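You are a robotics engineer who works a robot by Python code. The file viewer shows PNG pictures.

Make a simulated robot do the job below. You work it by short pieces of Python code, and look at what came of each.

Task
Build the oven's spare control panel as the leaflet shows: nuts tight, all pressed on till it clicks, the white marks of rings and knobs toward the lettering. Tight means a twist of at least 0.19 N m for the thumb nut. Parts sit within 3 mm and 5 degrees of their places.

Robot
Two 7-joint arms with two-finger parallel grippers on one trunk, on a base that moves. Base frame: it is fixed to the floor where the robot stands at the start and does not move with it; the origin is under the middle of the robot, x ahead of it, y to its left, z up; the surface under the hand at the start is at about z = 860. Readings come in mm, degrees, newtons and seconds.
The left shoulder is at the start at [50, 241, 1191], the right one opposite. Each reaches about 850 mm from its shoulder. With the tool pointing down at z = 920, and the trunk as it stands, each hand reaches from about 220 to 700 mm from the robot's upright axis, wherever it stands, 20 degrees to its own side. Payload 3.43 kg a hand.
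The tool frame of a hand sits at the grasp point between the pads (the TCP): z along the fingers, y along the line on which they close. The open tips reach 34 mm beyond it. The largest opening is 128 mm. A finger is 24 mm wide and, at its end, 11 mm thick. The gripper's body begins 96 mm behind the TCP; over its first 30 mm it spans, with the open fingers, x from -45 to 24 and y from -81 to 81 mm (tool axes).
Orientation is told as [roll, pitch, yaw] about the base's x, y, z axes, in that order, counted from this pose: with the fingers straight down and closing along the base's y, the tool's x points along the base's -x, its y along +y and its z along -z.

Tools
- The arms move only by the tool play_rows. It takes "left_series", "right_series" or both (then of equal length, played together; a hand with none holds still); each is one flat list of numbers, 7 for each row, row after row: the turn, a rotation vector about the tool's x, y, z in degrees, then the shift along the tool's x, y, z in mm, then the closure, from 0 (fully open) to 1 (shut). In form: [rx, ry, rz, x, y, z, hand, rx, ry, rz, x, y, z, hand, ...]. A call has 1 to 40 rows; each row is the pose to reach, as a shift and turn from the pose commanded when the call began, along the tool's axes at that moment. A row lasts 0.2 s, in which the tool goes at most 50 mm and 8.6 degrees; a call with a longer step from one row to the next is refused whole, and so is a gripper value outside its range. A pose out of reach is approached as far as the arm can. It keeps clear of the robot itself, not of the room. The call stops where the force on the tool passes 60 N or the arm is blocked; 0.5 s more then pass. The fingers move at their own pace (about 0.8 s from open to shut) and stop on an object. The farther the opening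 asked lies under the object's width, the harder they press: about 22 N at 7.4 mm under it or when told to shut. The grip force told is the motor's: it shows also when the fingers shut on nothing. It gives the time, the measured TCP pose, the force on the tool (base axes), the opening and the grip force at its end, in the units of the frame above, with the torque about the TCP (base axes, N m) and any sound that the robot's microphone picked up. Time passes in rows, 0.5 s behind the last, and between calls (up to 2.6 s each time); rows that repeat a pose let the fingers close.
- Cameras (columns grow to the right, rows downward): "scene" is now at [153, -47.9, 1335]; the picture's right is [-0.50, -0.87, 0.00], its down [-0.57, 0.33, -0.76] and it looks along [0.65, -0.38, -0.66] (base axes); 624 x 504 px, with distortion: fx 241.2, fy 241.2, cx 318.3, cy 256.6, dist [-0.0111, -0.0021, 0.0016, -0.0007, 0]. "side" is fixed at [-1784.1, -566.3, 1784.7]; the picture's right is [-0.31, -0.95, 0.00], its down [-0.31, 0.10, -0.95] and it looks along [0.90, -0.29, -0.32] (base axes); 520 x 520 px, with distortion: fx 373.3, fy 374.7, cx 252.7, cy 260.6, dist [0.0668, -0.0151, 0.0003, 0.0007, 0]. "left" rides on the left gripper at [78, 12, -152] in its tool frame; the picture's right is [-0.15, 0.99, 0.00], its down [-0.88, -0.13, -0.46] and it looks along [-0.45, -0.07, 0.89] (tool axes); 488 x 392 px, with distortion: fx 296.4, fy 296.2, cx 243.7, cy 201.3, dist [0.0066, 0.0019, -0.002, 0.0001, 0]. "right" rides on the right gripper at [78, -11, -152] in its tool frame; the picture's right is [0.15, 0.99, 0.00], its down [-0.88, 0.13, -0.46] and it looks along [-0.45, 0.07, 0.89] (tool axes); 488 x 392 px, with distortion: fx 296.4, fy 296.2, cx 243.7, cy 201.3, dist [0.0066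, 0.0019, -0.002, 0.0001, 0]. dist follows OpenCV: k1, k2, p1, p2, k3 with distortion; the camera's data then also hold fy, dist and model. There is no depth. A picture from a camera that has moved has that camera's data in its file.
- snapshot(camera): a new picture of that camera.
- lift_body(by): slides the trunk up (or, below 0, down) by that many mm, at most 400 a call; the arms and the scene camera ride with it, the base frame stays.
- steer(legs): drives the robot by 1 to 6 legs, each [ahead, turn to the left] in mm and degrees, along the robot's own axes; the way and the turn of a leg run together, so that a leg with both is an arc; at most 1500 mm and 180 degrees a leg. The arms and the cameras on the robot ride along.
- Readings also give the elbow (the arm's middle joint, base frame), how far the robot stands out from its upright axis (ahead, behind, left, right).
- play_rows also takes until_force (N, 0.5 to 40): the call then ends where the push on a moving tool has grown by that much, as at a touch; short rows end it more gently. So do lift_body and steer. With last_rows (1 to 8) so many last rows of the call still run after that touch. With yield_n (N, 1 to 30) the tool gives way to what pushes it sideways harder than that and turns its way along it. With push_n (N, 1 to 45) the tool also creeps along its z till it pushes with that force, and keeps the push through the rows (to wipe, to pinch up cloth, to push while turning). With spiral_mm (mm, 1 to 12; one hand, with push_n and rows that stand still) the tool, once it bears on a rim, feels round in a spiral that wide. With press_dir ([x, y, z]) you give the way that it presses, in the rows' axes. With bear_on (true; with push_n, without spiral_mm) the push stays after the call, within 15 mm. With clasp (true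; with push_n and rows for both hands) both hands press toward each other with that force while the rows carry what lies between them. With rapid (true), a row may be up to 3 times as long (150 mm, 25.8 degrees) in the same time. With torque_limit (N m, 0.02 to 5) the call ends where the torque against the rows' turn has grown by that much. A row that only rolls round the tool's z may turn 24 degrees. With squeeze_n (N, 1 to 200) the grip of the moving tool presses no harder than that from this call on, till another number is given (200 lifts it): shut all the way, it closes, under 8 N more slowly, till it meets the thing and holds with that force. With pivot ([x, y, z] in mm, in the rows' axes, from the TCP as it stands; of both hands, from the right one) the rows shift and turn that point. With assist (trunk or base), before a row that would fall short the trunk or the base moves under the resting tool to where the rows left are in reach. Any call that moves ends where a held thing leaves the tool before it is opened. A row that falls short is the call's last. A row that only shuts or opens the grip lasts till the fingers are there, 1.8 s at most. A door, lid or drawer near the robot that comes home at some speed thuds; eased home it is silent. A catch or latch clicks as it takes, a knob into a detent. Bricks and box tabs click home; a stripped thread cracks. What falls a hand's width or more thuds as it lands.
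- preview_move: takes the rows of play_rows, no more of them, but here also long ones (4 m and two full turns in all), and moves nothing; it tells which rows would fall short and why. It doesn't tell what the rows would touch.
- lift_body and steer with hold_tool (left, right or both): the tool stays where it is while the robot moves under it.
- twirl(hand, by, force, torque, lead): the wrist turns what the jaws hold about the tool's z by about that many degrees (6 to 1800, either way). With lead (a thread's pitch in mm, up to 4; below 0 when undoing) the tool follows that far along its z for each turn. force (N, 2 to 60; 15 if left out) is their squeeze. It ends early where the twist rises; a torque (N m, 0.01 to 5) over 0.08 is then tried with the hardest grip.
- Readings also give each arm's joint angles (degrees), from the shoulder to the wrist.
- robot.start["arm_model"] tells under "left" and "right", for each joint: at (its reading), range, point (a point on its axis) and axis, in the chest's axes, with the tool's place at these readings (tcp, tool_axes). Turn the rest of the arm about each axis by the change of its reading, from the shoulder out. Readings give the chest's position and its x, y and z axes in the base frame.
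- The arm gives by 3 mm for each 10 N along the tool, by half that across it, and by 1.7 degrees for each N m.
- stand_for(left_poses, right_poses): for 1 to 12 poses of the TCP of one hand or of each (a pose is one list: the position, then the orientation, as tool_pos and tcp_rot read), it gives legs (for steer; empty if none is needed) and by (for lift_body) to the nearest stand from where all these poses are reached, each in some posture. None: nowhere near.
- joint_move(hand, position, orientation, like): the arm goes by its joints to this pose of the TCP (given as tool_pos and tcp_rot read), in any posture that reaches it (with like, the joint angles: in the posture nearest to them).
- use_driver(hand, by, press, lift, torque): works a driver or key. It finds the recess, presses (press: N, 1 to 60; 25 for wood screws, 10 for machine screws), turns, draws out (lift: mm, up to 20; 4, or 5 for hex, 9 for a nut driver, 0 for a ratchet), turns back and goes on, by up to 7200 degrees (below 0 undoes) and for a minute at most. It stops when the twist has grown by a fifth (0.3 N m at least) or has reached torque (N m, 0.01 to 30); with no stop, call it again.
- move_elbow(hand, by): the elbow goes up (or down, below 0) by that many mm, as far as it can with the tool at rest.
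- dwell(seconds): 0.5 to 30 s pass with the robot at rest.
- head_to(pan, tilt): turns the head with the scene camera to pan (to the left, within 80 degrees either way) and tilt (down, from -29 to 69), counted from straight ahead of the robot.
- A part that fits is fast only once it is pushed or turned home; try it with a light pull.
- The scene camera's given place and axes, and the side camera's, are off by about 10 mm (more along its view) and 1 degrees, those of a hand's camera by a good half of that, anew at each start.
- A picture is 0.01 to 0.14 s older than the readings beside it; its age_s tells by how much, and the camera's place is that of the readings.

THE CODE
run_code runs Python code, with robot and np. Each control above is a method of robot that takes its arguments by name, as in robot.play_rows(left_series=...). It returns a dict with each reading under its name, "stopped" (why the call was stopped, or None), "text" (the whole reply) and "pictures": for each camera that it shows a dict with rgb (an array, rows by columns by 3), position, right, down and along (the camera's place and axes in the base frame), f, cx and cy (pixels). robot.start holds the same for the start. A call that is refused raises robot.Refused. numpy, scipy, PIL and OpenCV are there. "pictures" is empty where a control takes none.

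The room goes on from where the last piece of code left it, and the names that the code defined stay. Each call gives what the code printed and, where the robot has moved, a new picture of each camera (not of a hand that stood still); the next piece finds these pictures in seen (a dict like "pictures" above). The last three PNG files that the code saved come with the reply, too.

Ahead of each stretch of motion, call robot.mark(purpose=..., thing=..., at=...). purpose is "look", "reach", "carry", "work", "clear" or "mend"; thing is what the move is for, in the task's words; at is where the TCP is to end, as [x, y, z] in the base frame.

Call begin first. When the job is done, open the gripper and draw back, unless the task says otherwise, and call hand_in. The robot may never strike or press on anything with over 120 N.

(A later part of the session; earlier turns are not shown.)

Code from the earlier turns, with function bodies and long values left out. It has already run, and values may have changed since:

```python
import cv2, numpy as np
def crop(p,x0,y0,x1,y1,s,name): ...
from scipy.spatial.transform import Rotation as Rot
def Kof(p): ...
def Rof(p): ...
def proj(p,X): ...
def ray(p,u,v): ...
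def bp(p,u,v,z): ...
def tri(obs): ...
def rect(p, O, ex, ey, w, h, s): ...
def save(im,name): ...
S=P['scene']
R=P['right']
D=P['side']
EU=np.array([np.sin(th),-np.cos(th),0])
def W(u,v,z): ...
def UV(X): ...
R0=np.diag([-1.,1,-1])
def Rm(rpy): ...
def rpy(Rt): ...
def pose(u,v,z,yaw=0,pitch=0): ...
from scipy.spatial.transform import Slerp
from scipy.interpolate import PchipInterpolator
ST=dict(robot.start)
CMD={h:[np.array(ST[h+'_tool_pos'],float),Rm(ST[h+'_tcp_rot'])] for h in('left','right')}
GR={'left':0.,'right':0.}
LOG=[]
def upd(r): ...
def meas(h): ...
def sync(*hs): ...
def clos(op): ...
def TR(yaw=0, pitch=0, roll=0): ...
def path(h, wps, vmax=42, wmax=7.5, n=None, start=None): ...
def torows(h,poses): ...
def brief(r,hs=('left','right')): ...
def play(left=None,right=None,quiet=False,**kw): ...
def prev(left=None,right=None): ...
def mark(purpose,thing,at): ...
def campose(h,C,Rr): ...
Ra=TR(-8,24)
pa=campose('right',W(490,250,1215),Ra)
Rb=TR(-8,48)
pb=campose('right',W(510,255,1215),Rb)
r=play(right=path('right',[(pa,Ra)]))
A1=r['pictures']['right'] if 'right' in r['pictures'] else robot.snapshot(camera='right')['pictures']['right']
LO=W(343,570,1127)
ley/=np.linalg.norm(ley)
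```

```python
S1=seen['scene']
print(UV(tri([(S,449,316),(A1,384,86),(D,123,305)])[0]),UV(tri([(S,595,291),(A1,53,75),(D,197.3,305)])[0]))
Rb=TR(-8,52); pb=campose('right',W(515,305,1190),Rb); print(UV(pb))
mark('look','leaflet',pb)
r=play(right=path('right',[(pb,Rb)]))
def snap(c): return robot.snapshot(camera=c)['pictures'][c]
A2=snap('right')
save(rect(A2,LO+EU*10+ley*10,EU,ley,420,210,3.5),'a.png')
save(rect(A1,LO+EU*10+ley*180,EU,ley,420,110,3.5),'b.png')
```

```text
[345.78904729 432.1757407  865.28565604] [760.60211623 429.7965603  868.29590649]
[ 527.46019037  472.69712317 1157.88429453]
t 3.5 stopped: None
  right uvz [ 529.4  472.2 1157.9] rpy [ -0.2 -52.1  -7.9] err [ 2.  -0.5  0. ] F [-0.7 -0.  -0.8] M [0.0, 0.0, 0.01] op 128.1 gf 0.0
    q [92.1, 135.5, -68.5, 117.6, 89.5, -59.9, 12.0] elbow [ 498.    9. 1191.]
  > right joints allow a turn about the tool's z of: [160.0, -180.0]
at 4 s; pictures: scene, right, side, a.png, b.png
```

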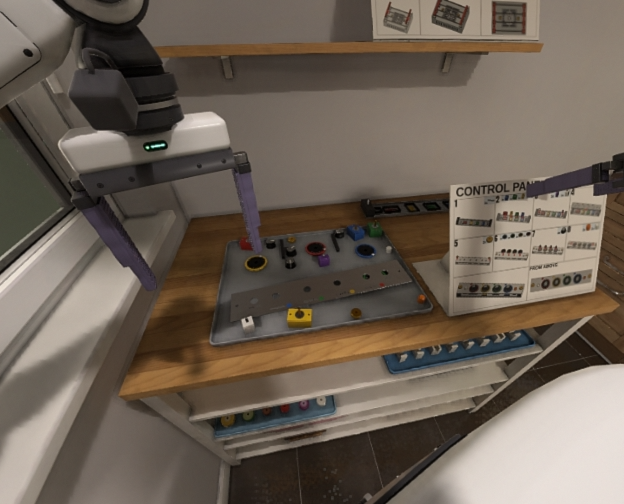

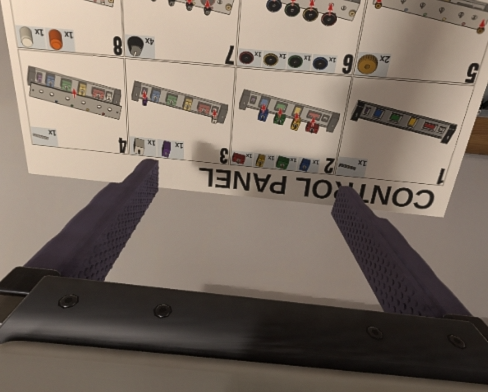

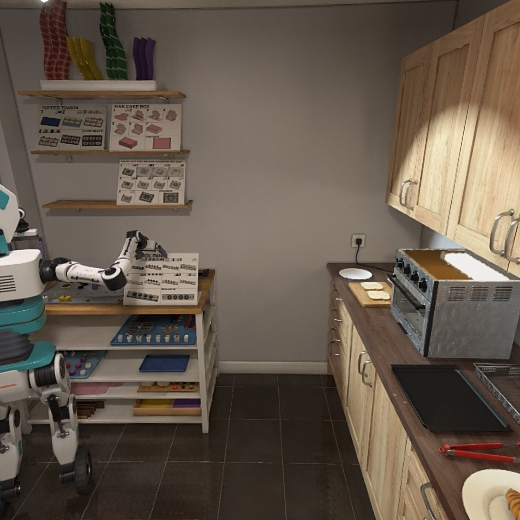

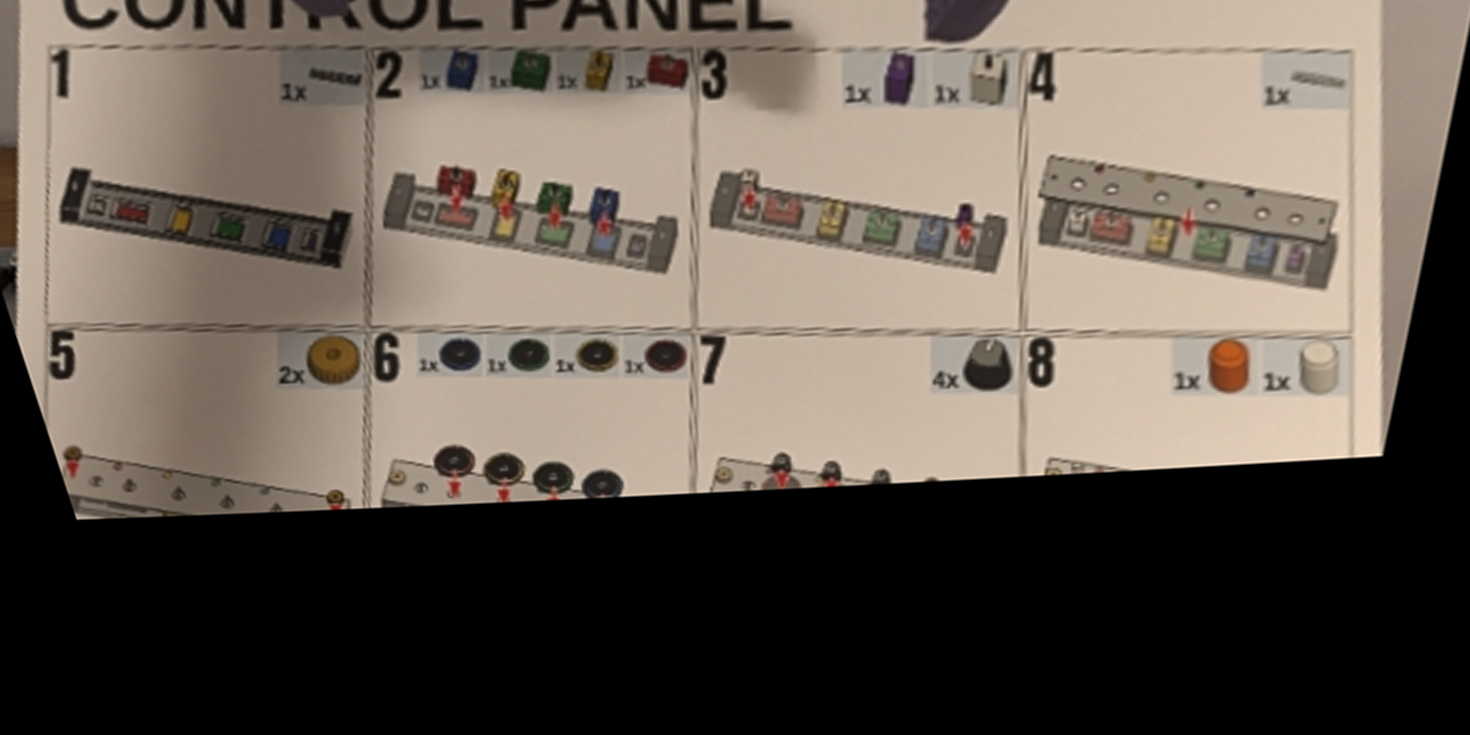

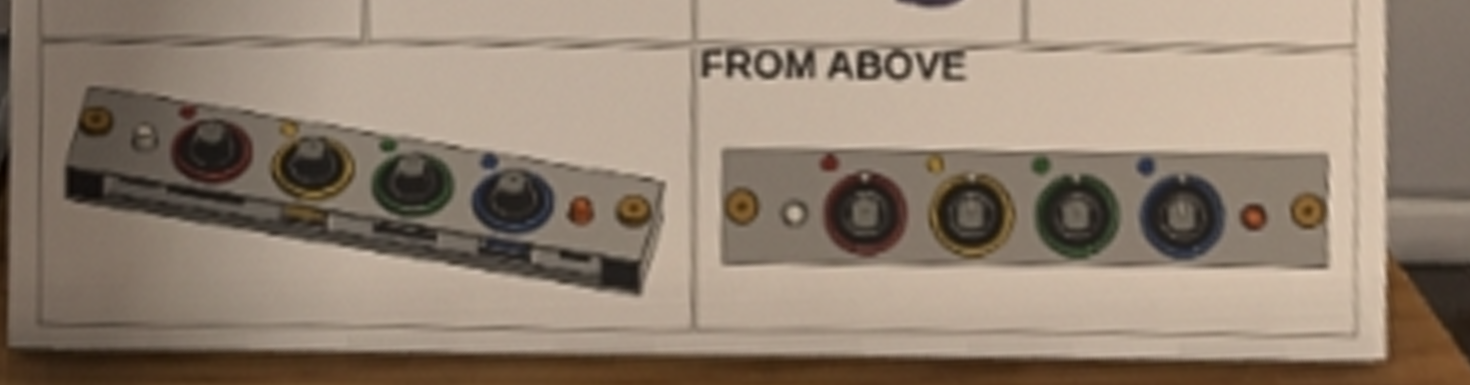

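```python
save(rect(A2,LO+EU*20+ley*20,EU,ley,190,85,8),'a.png')
save(rect(A2,LO+EU*205+ley*20,EU,ley,195,85,8),'b.png')
save(rect(A1,LO+EU*205+ley*210,EU,ley,195,60,8),'c.png')
```

```text
at 4 s; pictures: a.png, b.png, c.png
```

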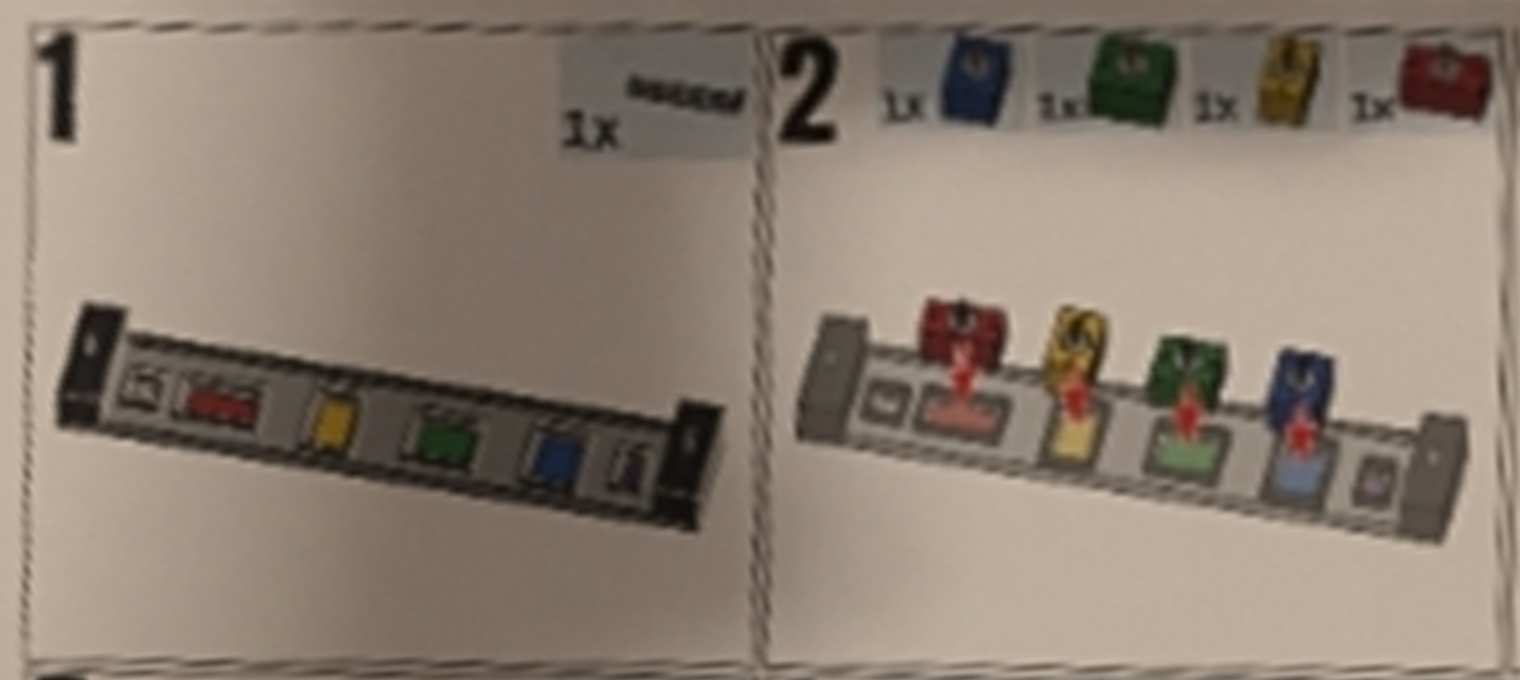

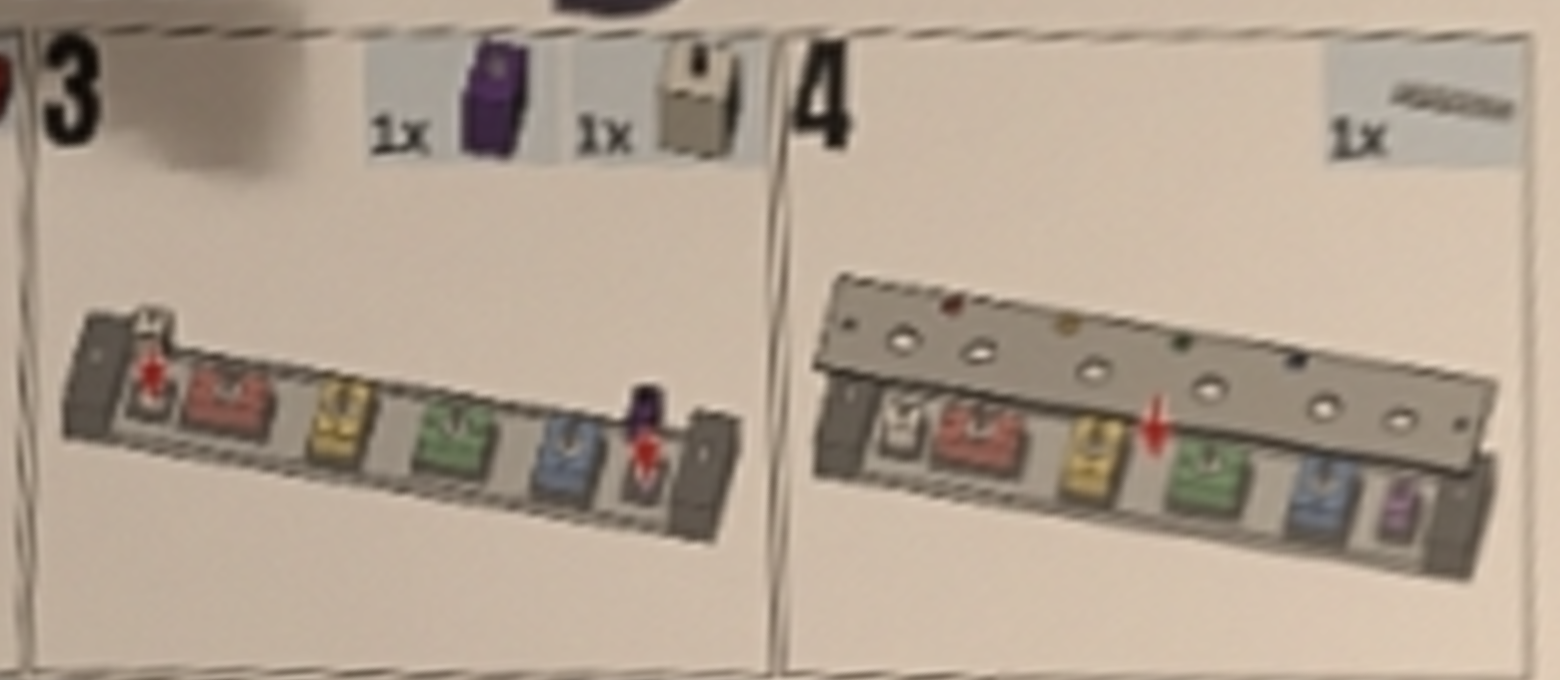

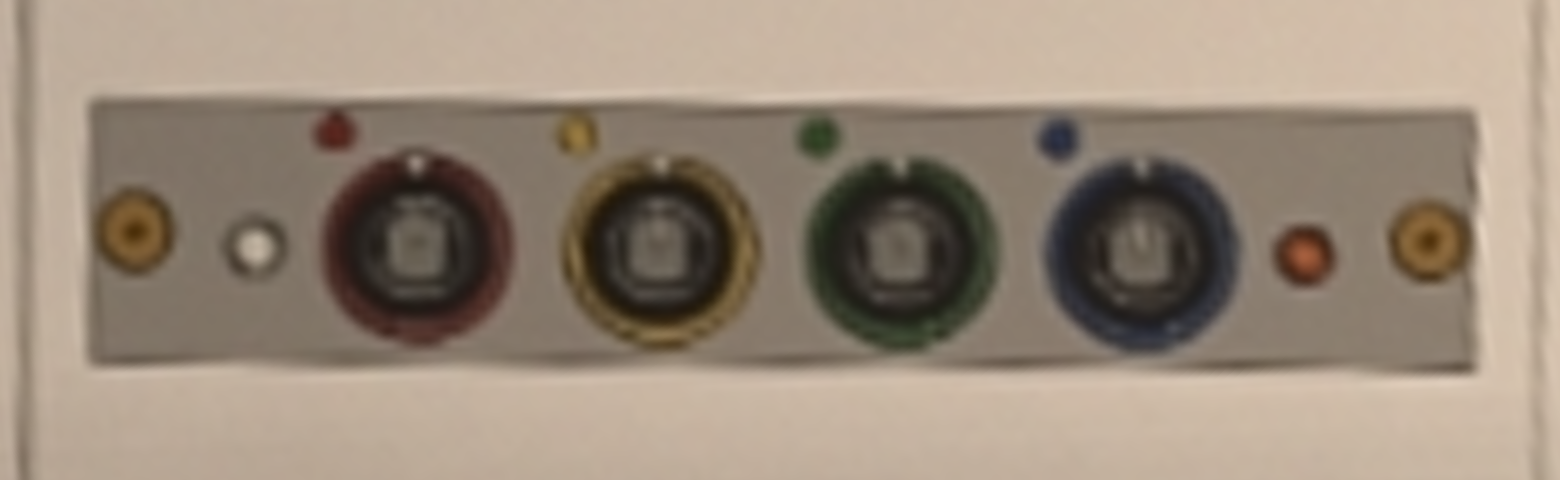

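```python
def snapn(c,n=4):
    ps=[snap(c) for i in range(n)]
    p=dict(ps[-1]); p['rgb']=np.mean([q['rgb'].astype(float) for q in ps],0).round().astype(np.uint8); return p
L0=snapn('left',6); S0=snapn('scene',6)
crop(L0,0,90,300,330,5,'a.png')
crop(S0,215,215,440,350,6.5,'b.png')
crop(S0,350,185,460,245,12,'c.png')
```

```text
at 4 s; pictures: a.png, b.png, c.png
```

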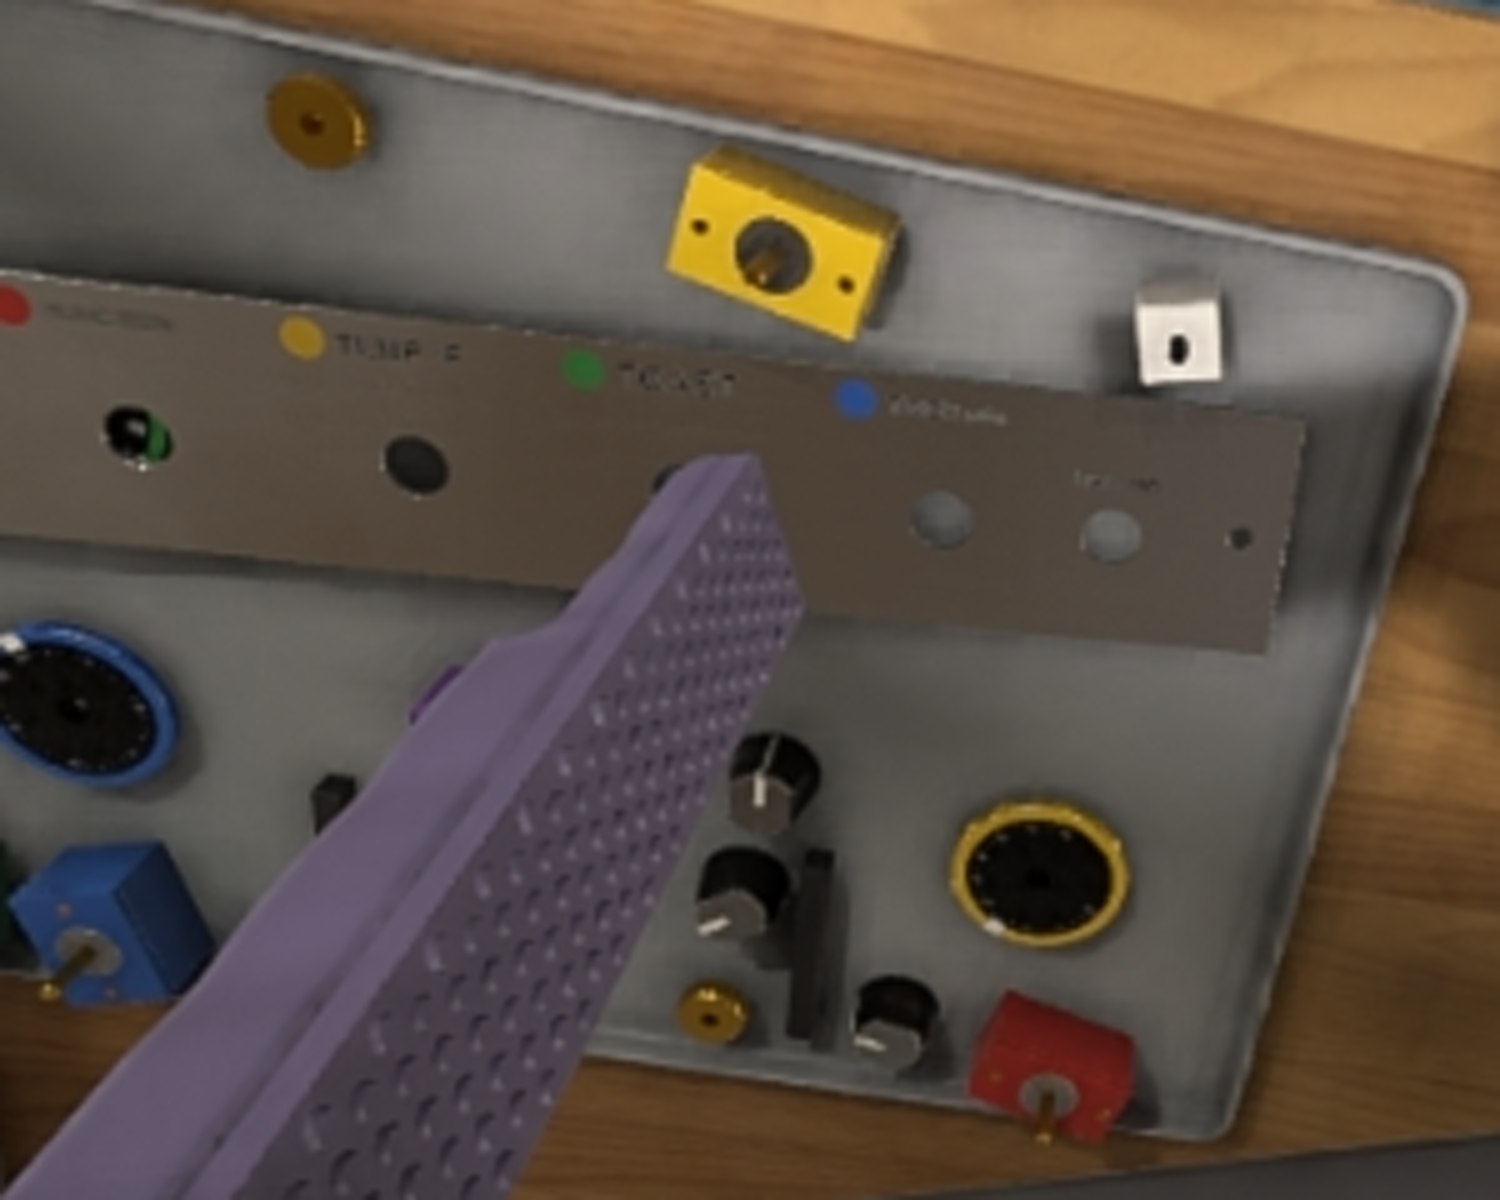

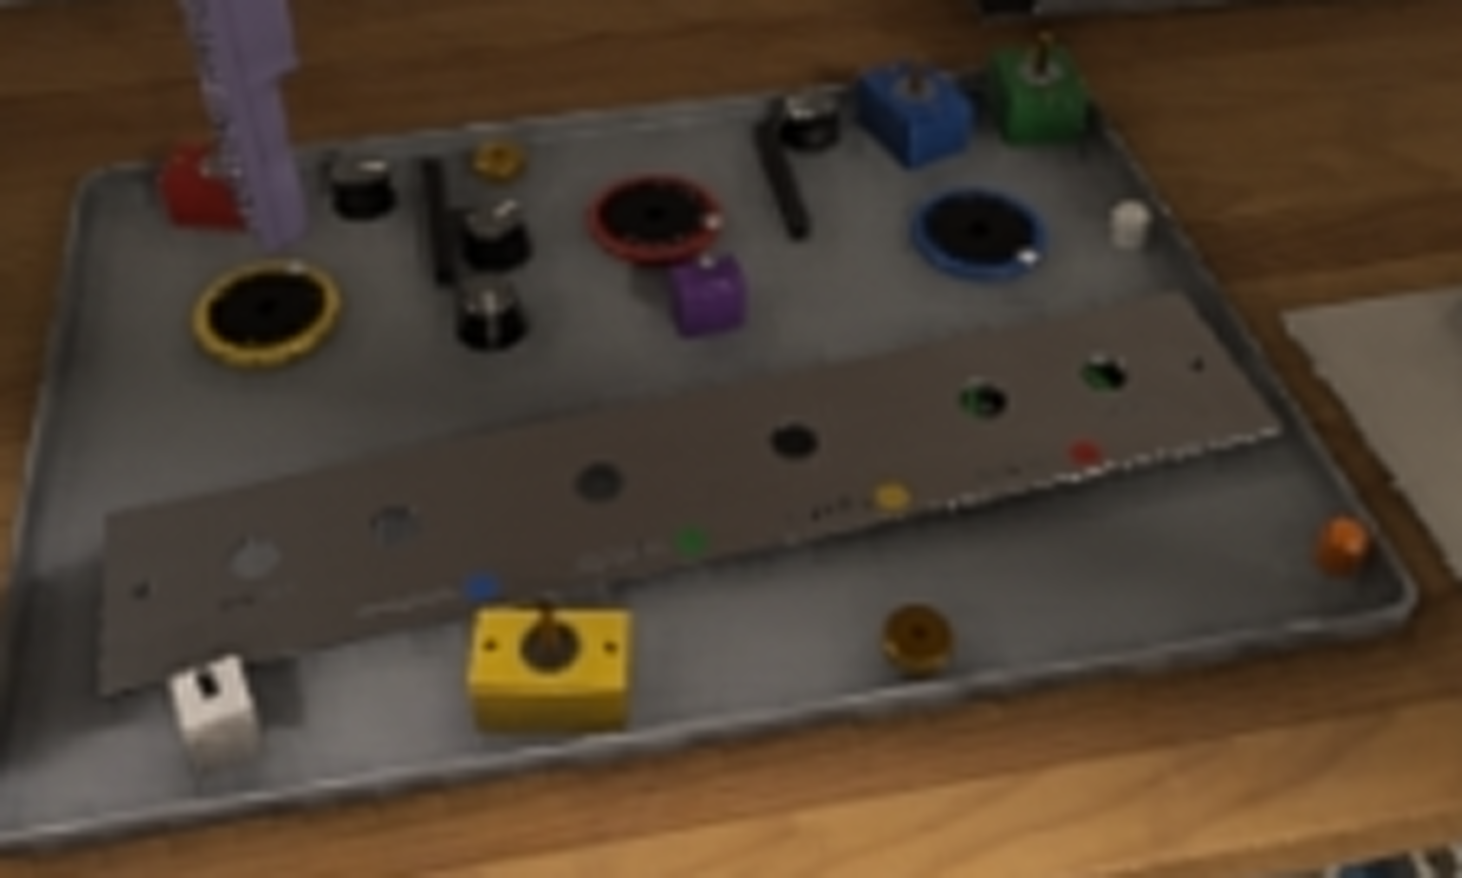

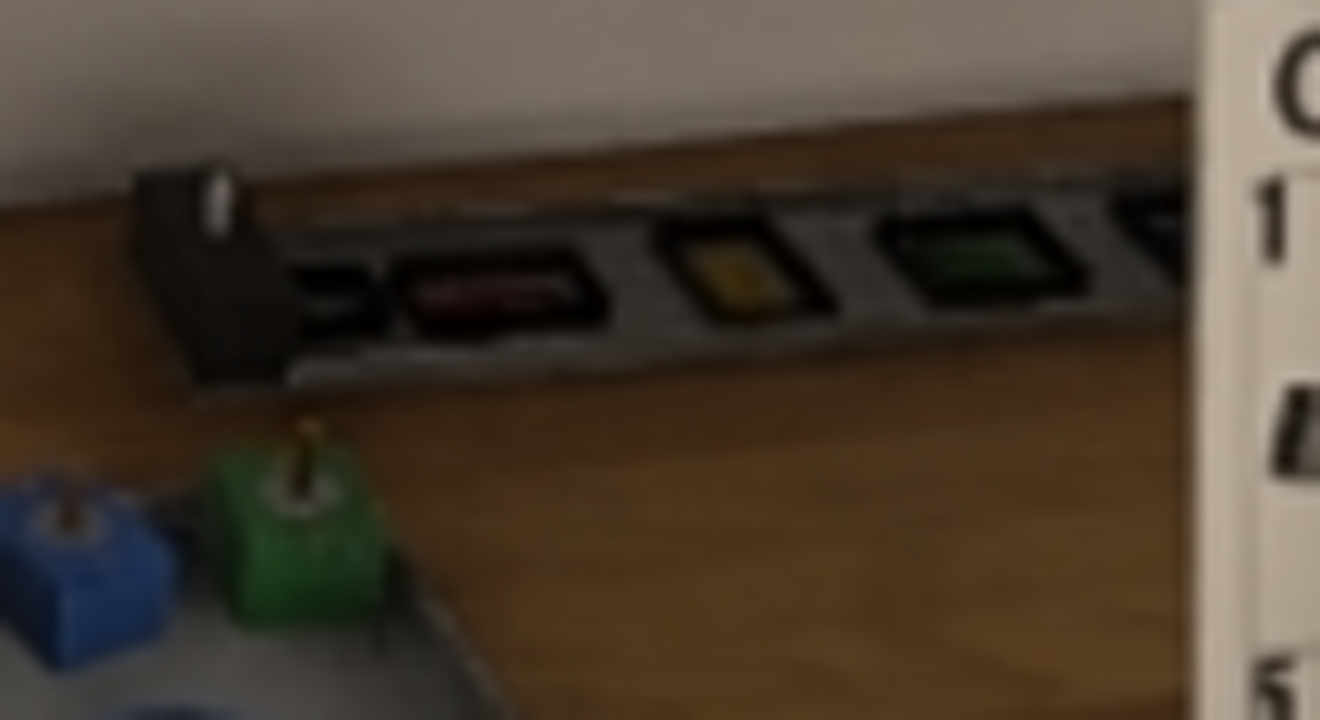

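```python
for z in (350,400,450,500,550):
    print(z,np.round(bp(R,325,58,z)),np.round(bp(R,358,64,z)),np.round(bp(R,420,73,z)),np.round(bp(R,455,77,z)))
for (u,v) in [(72,396),(72,415),(60,355),(55,345),(82,470),(92,475),(45,300),(44,255)]:
    d=ray(D,u,v); o=D['position']
    print((u,v),[np.round(o+d*(x-o[0])/d[0]) for x in (0,100,200)])
parts=dict(red=(209,219.5,905),knobA=(178,208,890),nutB=(142,203.5,878),knobB=(147,182,890),knobC=(152.5,159,890),yring=(207.6,175.6,875),yellow=(154.5,141,900),white=(236,159,895),nutA=(62.5,114.6,878),blue=(17,191.5,905),bring=(14.5,141.5,875))
for k,(u,v,z) in dict(red=(209,309.5,900),knobA=(178,298,890),nutB=(142,293.5,875),knobB=(147,272,890),knobC=(152.5,249,890),yring=(207.6,265.6,872),yellow=(154.5,141,895),white=(236,159,895),nutA=(62.5,114.6,875),blue=(17,281.5,900),bring=(14.5,231.5,872),plFL=(260.5,174,865),plBL=(254,220.5,865),trayFL=(292,146,870),trayBL=(246,317,870)).items():
    print(k,np.round(UV(bp(L0,u,v,z))))
for k,(u,v,z) in dict(red=(247,241,900),yring=(256,263.3,872),bring=(365.5,250.2,872),rring=(316,247.7,872),purple=(324,256,895),green=(375.2,226,900),blue=(355.6,228.5,900),knobD=(339.5,231.5,890),wcap=(388.7,248,882),orange=(422,297.5,882),nutA=(356.3,312.5,875),plFR=(412,281.3,876),plBR=(397,259.7,876),plFL=(230.5,321.6,865),plBL=(231.5,294.5,865),railFL=(366.3,218.3,862),railF=(449,212.2,862),railB=(449,199.5,872),postBL=(361,199.5,900),stud=(368.2,204,900),wall=(449,193,862)).items():
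    print(k,np.round(UV(bp(S0,u,v,z))))
```

```text
350 [ 162. -150.  350.] [164. -56. 350.] [161. 123. 350.] [157. 225. 350.]
400 [ 163. -162.  400.] [164. -73. 400.] [162.  96. 400.] [158. 192. 400.]
450 [ 163. -175.  450.] [164. -91. 450.] [162.  68. 450.] [159. 158. 450.]
500 [ 164. -187.  500.] [ 165. -109.  500.] [163.  41. 500.] [159. 125. 500.]
550 [ 164. -200.  550.] [ 165. -126.  550.] [163.  13. 550.] [160.  92. 550.]
(72, 396) [array([   0., -193.,  534.]), array([ 100., -172.,  464.]), array([ 200., -151.,  394.])]
(72, 415) [array([   0., -179.,  424.]), array([ 100., -158.,  348.]), array([ 200., -136.,  271.])]
(60, 355) [array([   0., -172.,  772.]), array([ 100., -150.,  715.]), array([ 200., -128.,  659.])]
(55, 345) [array([   0., -159.,  829.]), array([ 100., -137.,  776.]), array([ 200., -114.,  722.])]
(82, 470) [array([   0., -184.,   71.]), array([ 100., -162.,  -25.]), array([ 200., -141., -122.])]
(92, 475) [array([   0., -227.,   21.]), array([ 100., -208.,  -78.]), array([ 200., -189., -177.])]
(45, 300) [array([   0., -153., 1062.]), array([ 100., -130., 1021.]), array([ 200., -107.,  981.])]
(44, 255) [array([   0., -182., 1272.]), array([ 100., -161., 1243.]), array([ 200., -139., 1215.])]
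red [-130.  793.  900.]
knobA [-68. 785. 890.]
nutB [  4. 803. 875.]
knobB [ -7. 733. 890.]
knobC [-14. 679. 890.]
yring [-112.  712.  872.]
yellow [ -7. 485. 895.]
white [-125.  489.  895.]
nutA [129. 479. 875.]
blue [218. 791. 900.]
bring [228. 703. 872.]
plFL [-170.  516.  865.]
plBL [-178.  603.  865.]
trayFL [-206.  461.  870.]
trayBL [-210.  832.  870.]
red [-111.  762.  900.]
yring [-88. 689. 872.]
bring [237. 689. 872.]
rring [ 92. 728. 872.]
purple [103. 659. 895.]
green [294. 769. 900.]
blue [227. 767. 900.]
knobD [177. 773. 890.]
wcap [304. 675. 882.]
orange [307. 481. 882.]
nutA [141. 473. 875.]
plFR [313. 540. 876.]
plBR [310. 627. 876.]
plFL [-144.  508.  865.]
plBL [-149.  590.  865.]
railFL [306. 876. 862.]
railF [633. 862. 862.]
railB [679. 938. 872.]
postBL [305. 950. 900.]
stud [321. 912. 900.]
wall [ 729. 1009.  862.]
at 4 s; pictures: none, as the robot has not moved
```

```python
AM=robot.start['arm_model']
def chest():
    return np.array(ST['chest position'],float),np.array(ST['chest axes'],float).T
def fk(h,q,ch=None):
    m=AM[h]; c,A=ch or chest()
    Rr=np.eye(3); t=np.zeros(3); pts=[]
    for i in range(7):
        p=np.array(m['point'][i]); a=np.array(m['axis'][i]); a=a/np.linalg.norm(a)
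        pts.append(Rr@p+t)
        Ri=Rot.from_rotvec(a*np.radians(q[i]-m['at'][i])).as_matrix()
        t=t+Rr@(p-Ri@p); Rr=Rr@Ri
    tcp=Rr@np.array(m['tcp'])+t; Rt=Rr@np.array(m['tool_axes']).T
    return c+A@tcp,A@Rt,[c+A@p for p in pts]
p,Rt,pts=fk('right',ST['right_joint angles']); print(p,ST['right_tool_pos'],pts[3],ST['right_elbow'],ST['chest position'])
w1=(W(380,440,1150),TR(-25,30),0.05); w2=(W(190,510,1075),TR(-62,8),clos(110)); w3=(W(80,567,1010),TR(-85.5,0),clos(110))
prev(right=path('right',[w1,w2,w3,(W(80,567,900),None)]))
print('skirting',[np.round(UV(bp(R,u,v,0))) for u,v in [(385,128),(425,75),(365,160)]])
print('shelf front',[np.round(UV(bp(R,u,v,z))) for u,v,z in [(235,130,600),(290,140,600),(235,130,400)]])
```

```text
[ 268.72046371 -655.97453624 1156.67196045] [268.4, -656.7, 1157.9] [-158.10280796 -472.13147831 1191.53075563] [-158.1, -472.4, 1191.3] [0.1, -0.4, 1191.7]
18 rows: every row is in reach
skirting [array([-371.,  271.,    0.]), array([-372.,   39.,    0.]), array([-387.,  423.,    0.])]
shelf front [array([238., 437., 600.]), array([118., 399., 600.]), array([220., 483., 400.])]
at 4 s; pictures: scene, side
```

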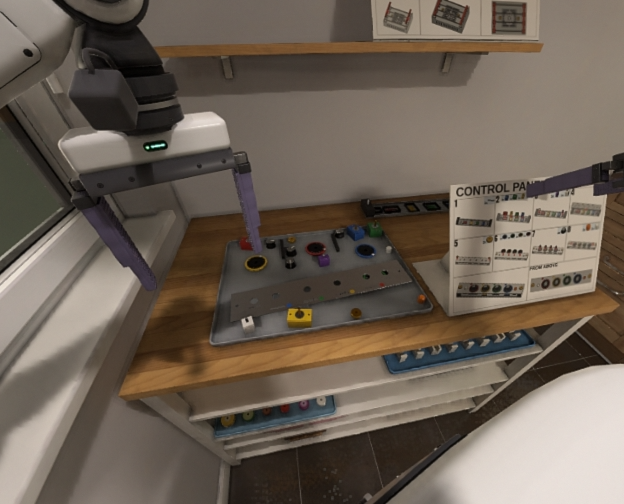

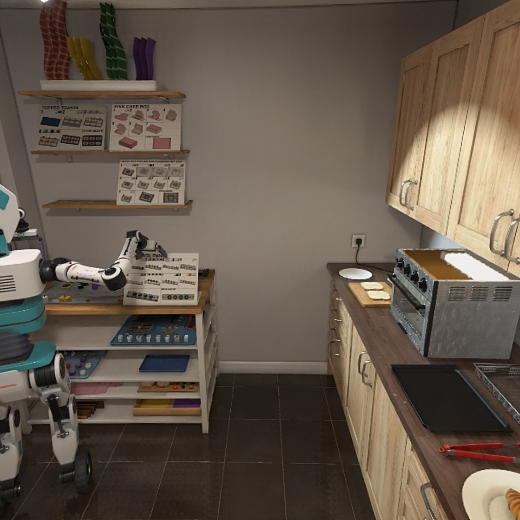

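```python
VIEWS={'R0':R,'A1':A1,'A2':A2,'L0':L0,'S0':S0}
def snapv(c,name,n=3):
    p=snapn(c,n)
    if c in('left','right'): p['tool']=meas(c)
    p['cam']=c; VIEWS[name]=p; return p
A2['tool']=meas('right'); A2['cam']='right'
A1['tool']=(np.array(LOG[0]['right_tool_pos']),Rm(LOG[0]['right_tcp_rot'])); A1['cam']='right'
R['tool']=(np.array(robot.start['right_tool_pos']),Rm(robot.start['right_tcp_rot'])); R['cam']='right'
L0['tool']=meas('left'); L0['cam']='left'; S0['cam']='scene'
w1=(W(370,450,1150),TR(-18,34),0.05); w2=(W(135,560,1085),TR(-42,14),clos(112))
mark('reach','face plate',W(80,567,900))
r=play(right=path('right',[w1,w2]))
R1=snapv('right','R1')
crop(R1,0,0,488,330,3,'a.png')
```

```text
t 7.7 stopped: None
  right uvz [ 137.5  559.2 1084.5] rpy [  0.  -14.5 -42.2] err [ 2.5 -0.8 -0.5] F [-0.7  0.3 -0.1] M [-0.03, -0.02, 0.03] op 111.9 gf 0.1
    q [-39.2, 138.3, 42.6, 100.1, 109.9, -80.6, 103.3] elbow [ 342.  346. 1364.]
  > right joints allow a turn about the tool's z of: [70.0, -280.0]
at 8 s; pictures: scene, right, side, a.png
```

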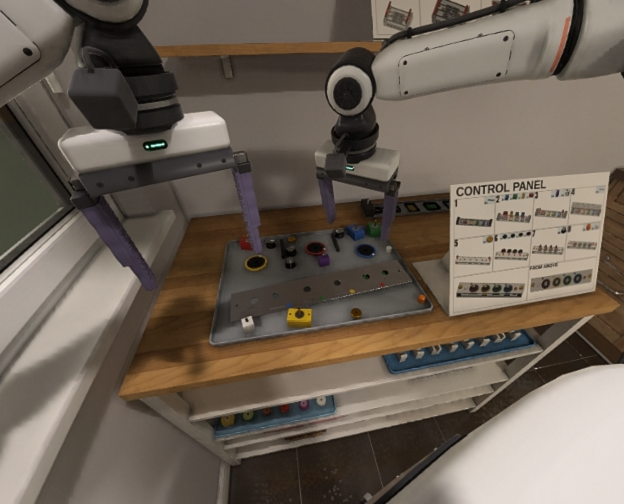

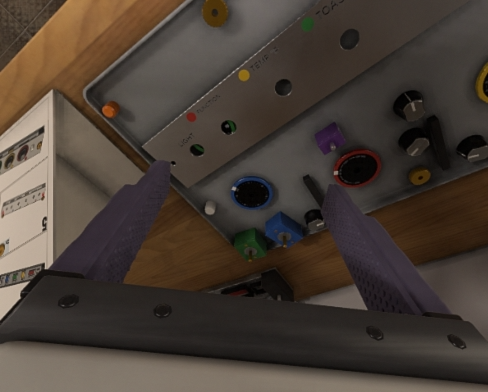

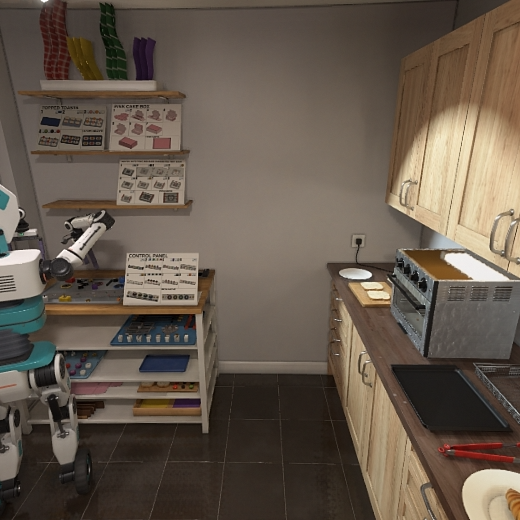

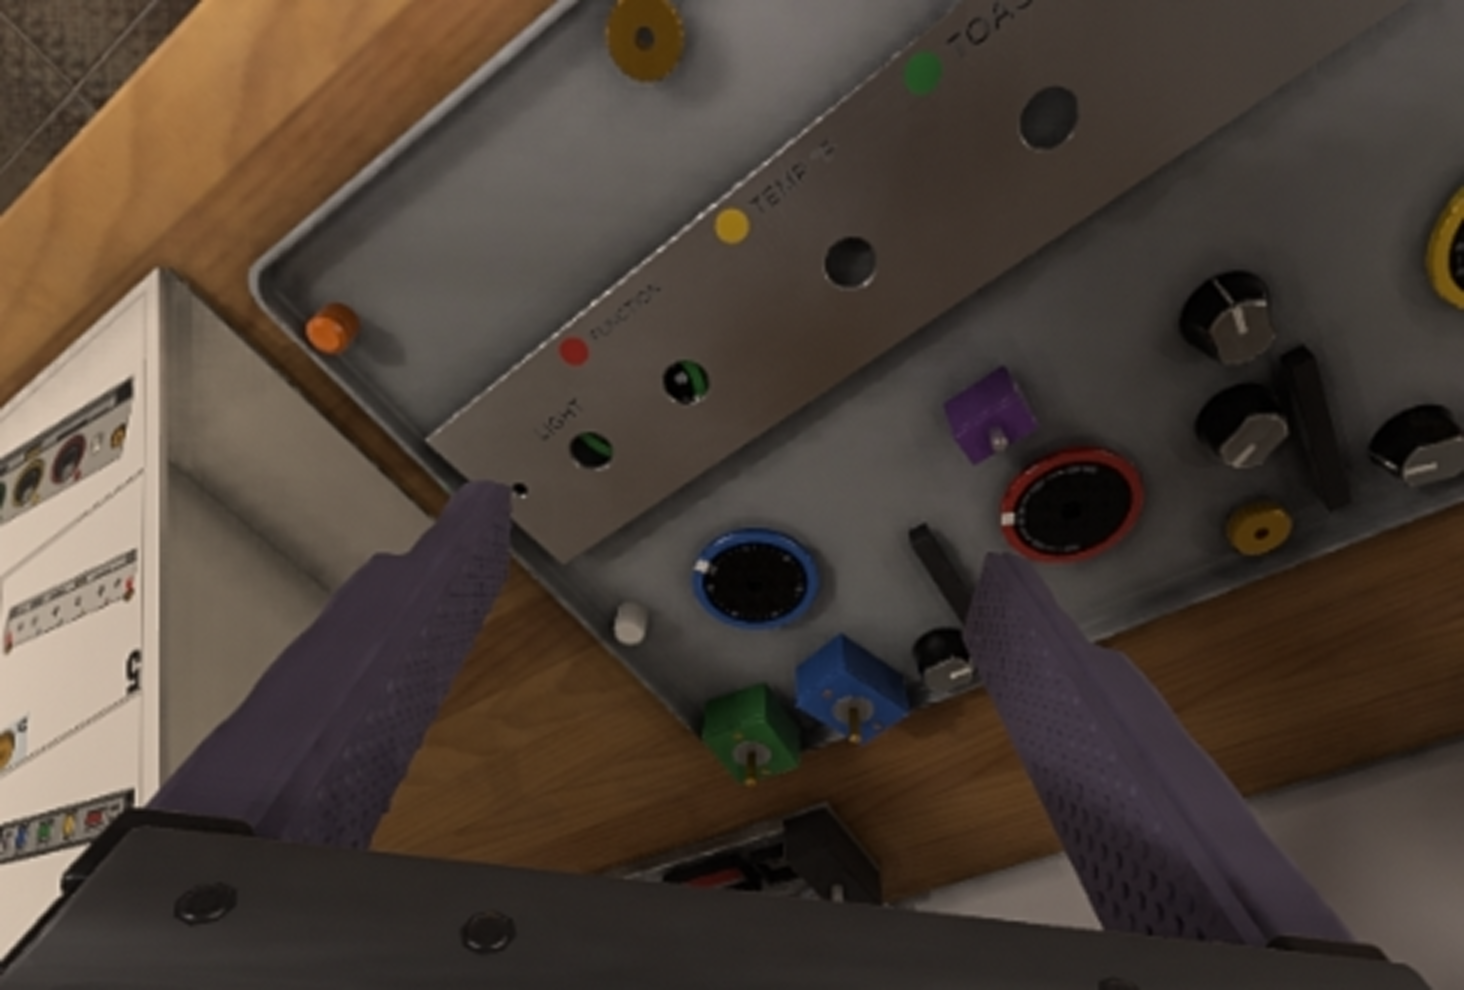

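```python
from scipy.optimize import least_squares
from scipy import ndimage as ndi
def blob(p,u,v,r):
    im=p['rgb'].astype(float); H,Wd=im.shape[:2]
    for it in range(4):
        R2=int(r*1.6+3); x0,y0=max(int(u)-R2,0),max(int(v)-R2,0)
        c=im[y0:int(v)+R2+2,x0:int(u)+R2+2]; yy,xx=np.mgrid[y0:y0+c.shape[0],x0:x0+c.shape[1]]
        d=np.hypot(xx-u,yy-v)
        fg=np.median(c[d<=max(r*0.5,0.9)],0); bg=np.median(c[(d>r*1.3+0.7)&(d<r*1.6+2.5)],0)
        w=((c-bg)@(fg-bg))/((fg-bg)@(fg-bg)); w=np.clip((w-0.2)/0.6,0,1)*(d<r*1.3+1.2)
        u,v=(w*xx).sum()/w.sum(),(w*yy).sum()/w.sum()
    return float(u),float(v)
def zoom(p,x0,y0,x1,y1,s,name=None,pts=(),lines=(),gain=1.0,step=10):
    im=p['rgb'].astype(np.float32)
    if gain!=1: im=255*(im/255)**(1/gain)
    M=np.array([[s,0,-x0*s],[0,s,-y0*s]],np.float32)
    c=cv2.warpAffine(im,M,(int((x1-x0)*s),int((y1-y0)*s)),flags=cv2.INTER_CUBIC).clip(0,255).astype(np.uint8)
    for x in range(int(np.ceil(x0/step))*step,int(x1),step):
        X=int((x-x0)*s); cv2.line(c,(X,0),(X,7),(255,255,0),1); cv2.putText(c,str(x),(X+2,18),0,0.38,(255,255,0),1)
    for y in range(int(np.ceil(y0/step))*step,int(y1),step):
        Y=int((y-y0)*s); cv2.line(c,(0,Y),(7,Y),(255,255,0),1); cv2.putText(c,str(y),(9,Y+4),0,0.38,(255,255,0),1)
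    for (u,v) in pts: cv2.drawMarker(c,(int(round((u-x0)*s)),int(round((v-y0)*s))),(0,255,255),cv2.MARKER_CROSS,9,1)
    for ln in lines:
        q=np.round((np.array(ln)-[x0,y0])*s*16).astype(np.int32); cv2.polylines(c,[q],False,(0,255,255),1,cv2.LINE_AA,4)
    if name: save(c,name)
    return c
OBS={}
def ob(view,name,u,v,r=None):
    if r: u,v=blob(VIEWS[view],u,v,r)
    OBS[(view,name)]=(u,v)
R['rgb']=R['rgb']
for n,u,v,r_ in [('dR',191,117,4.5),('dY',243.7,75,5.5),('dG',307.5,24.3,6),('hY',283.3,87,8),('hG',349.3,39.2,9.5),('nutA',214.6,12.5,3),('mB',233.8,188.5,2),('mR',335.5,172.8,2),('nutB',420.5,177.5,1.5),('h0',172.8,163,2)]: ob('R1',n,u,v,r_)
for n,u,v,r_ in [('dY',60.3,157.3,4),('dG',116.5,163.7,4),('dB',170.7,169.5,4),('hY',83,182.6,6),('hB',188,193.5,6),('hP',222,196.8,6),('h1',247.7,197.4,2),('nutA',62,114.2,2.2),('mB',2,218,1.8),('mY',198.5,275,1.8),('nutB',141.8,293.4,1.7)]: ob('L0',n,u,v,r_)
for n,u,v,r_ in [('dR',209,244.3,3.5),('dY',255.8,260.5,3.5),('dG',299,275.3,3),('dB',339.5,289,3),('hY',261,281.3,5),('hG',302,295,4.5),('h0',161.3,246,1.6),('nutA',281.8,233.5,1.5)]: ob('R0',n,u,v,r_)
for n,u,v,r_ in [('dR',381.7,284.7,2),('dY',351.8,291,2.2),('dG',321.2,298,2),('dB',288.8,305,2),('hY',336.8,282.5,3),('hG',307,288.8,3),('mB',372.8,254.2,1.2),('mR',324,248.5,1.2),('mY',260.2,255.7,1.2),('h1',236.3,305.3,1.2),('h0',398.8,270.8,1)]: ob('S0',n,u,v,r_)
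for n,u,v,r_ in [('dR',441.7,163.3,3.5)]: ob('A1',n,u,v,r_)
def showobs(view,*a,**k): return zoom(VIEWS[view],*a,pts=[uv for (vw,n),uv in OBS.items() if vw==view],**k)
showobs('R1',100,0,488,280,3.5,name='a.png',step=20); showobs('R0',140,170,400,320,5,name='b.png',step=20)
for n in sorted(set(k[1] for k in OBS)):
    o=[(VIEWS[vw],)+OBS[(vw,m)] for (vw,m) in OBS if m==n and vw!='S0']
    if len(o)>1: X,e=tri(o); print(n,np.round(UV(X),1),e)
```

```text
dB [-27.4 537.  864.3] [array([-0.1,  0.2]), array([ 0.1, -0.2])]
dG [ 58.9 544.3 868.7] [array([ 3.3, -7.9]), array([-1.8,  1.3]), array([-2.5, -0.3])]
dR [222.4 556.7 874.1] [array([ 1.2, -2.7]), array([-4.4,  0.8]), array([ 2.9, -0.9])]
dY [139.6 547.9 874.8] [array([ 1. , -6.2]), array([-1.2,  1.3]), array([-2.3,  0.6])]
h0 [283.5 589.9 880.8] [array([-0.2, -3.2]), array([-2.2,  1.8])]
hG [ 32.6 577.3 876.4] [array([ 1.1, -6. ]), array([-2.6,  1.5])]
hY [109.4 584.6 872.9] [array([ 2.6, -5.3]), array([-1.7,  0.4]), array([-2.2,  0.5])]
mB [252.8 685.7 861.8] [array([0., 0.]), array([-0., -0.])]
nutA [130.6 482.9 876.1] [array([ 0. , -8.6]), array([-1. ,  2.6]), array([-2.5, -0.1])]
nutB [ 12.2 830.2 846.4] [array([0.8, 1.2]), array([ 0.1, -1.1])]
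at 8 s; pictures: a.png, b.png
```

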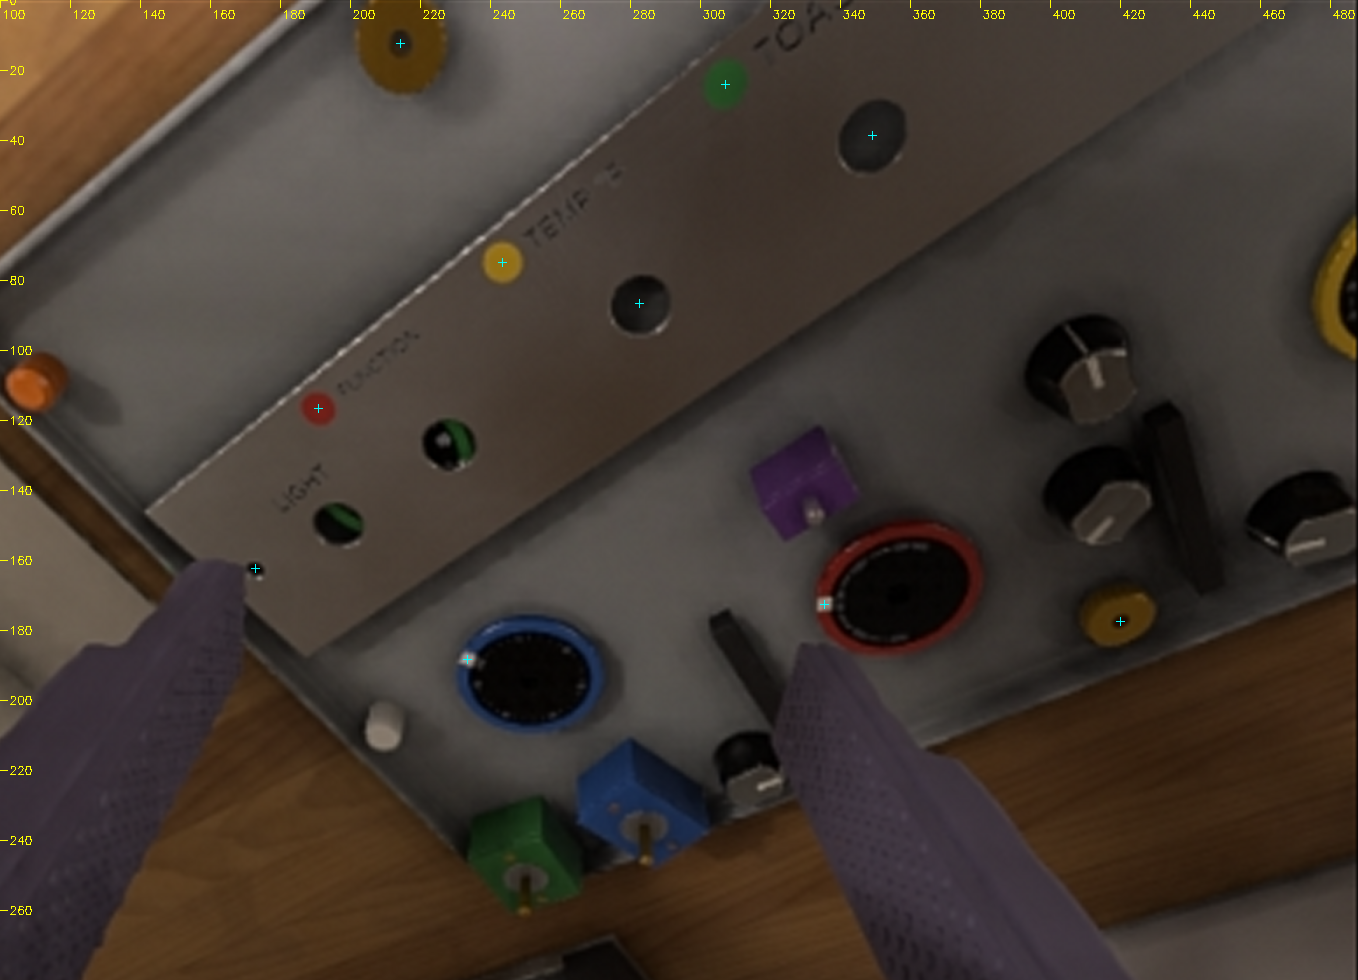

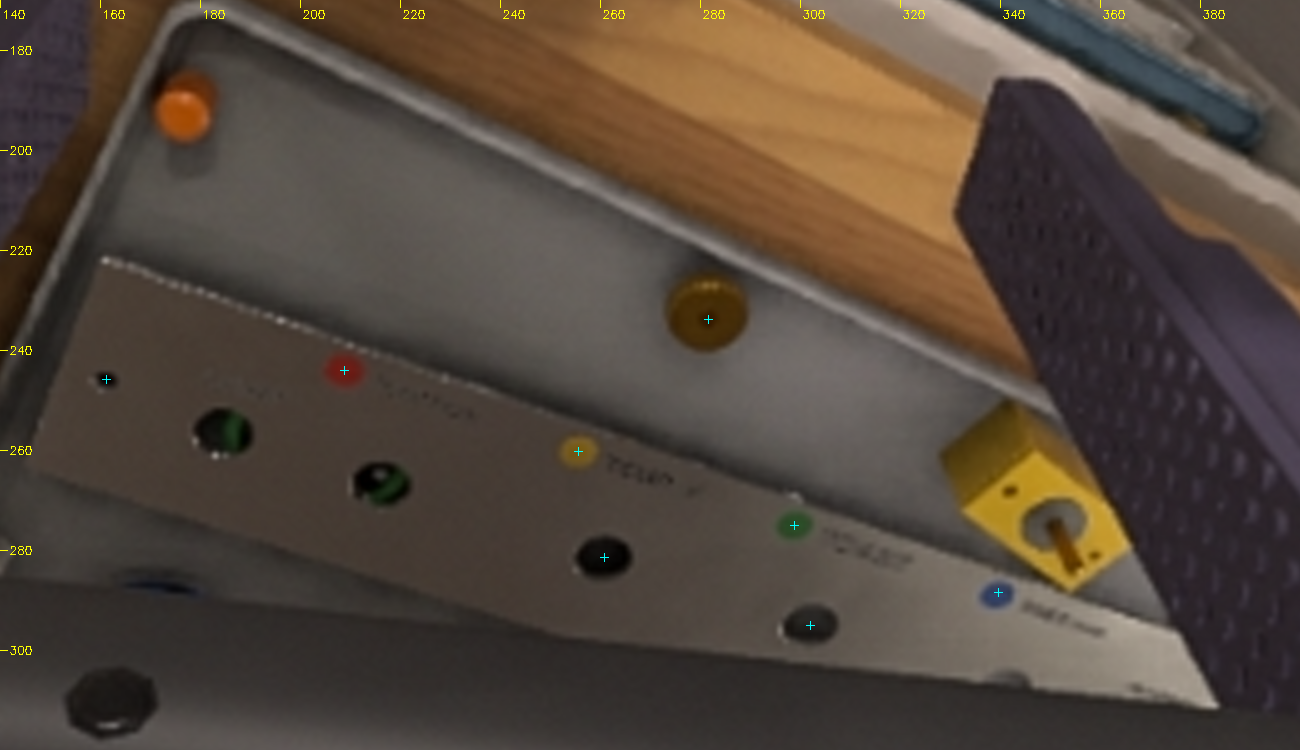

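```python
r=play(right=path('right',[(W(72,577,965),TR(-85,0),clos(112))]))
R2=snapv('right','R2')
s=robot.snapshot(camera='right'); print([k for k in s.keys()]); print(s['text'])
zoom(R2,0,0,488,330,3,name='a.png',step=20)
L1=snapv('left','L1')
```

```text
t 9.7 stopped: None
  right uvz [ 72.7 577.5 963.8] rpy [ -0.2  -0.1 -85.4] err [ 0.7  0.5 -1.2] F [-1.3  0.3 -0.2] M [-0.03, 0.0, -0.03] op 111.9 gf 0.1
    q [-60.1, 144.5, 44.3, 86.6, 118.1, -67.0, 140.3] elbow [ 294.  401. 1311.]
  > right joints allow a turn about the tool's z of: [30.0, -310.0]
['stopped', 'text', 'taken', 'pictures']
taken
at 10 s; pictures: scene, right, side, a.png
```

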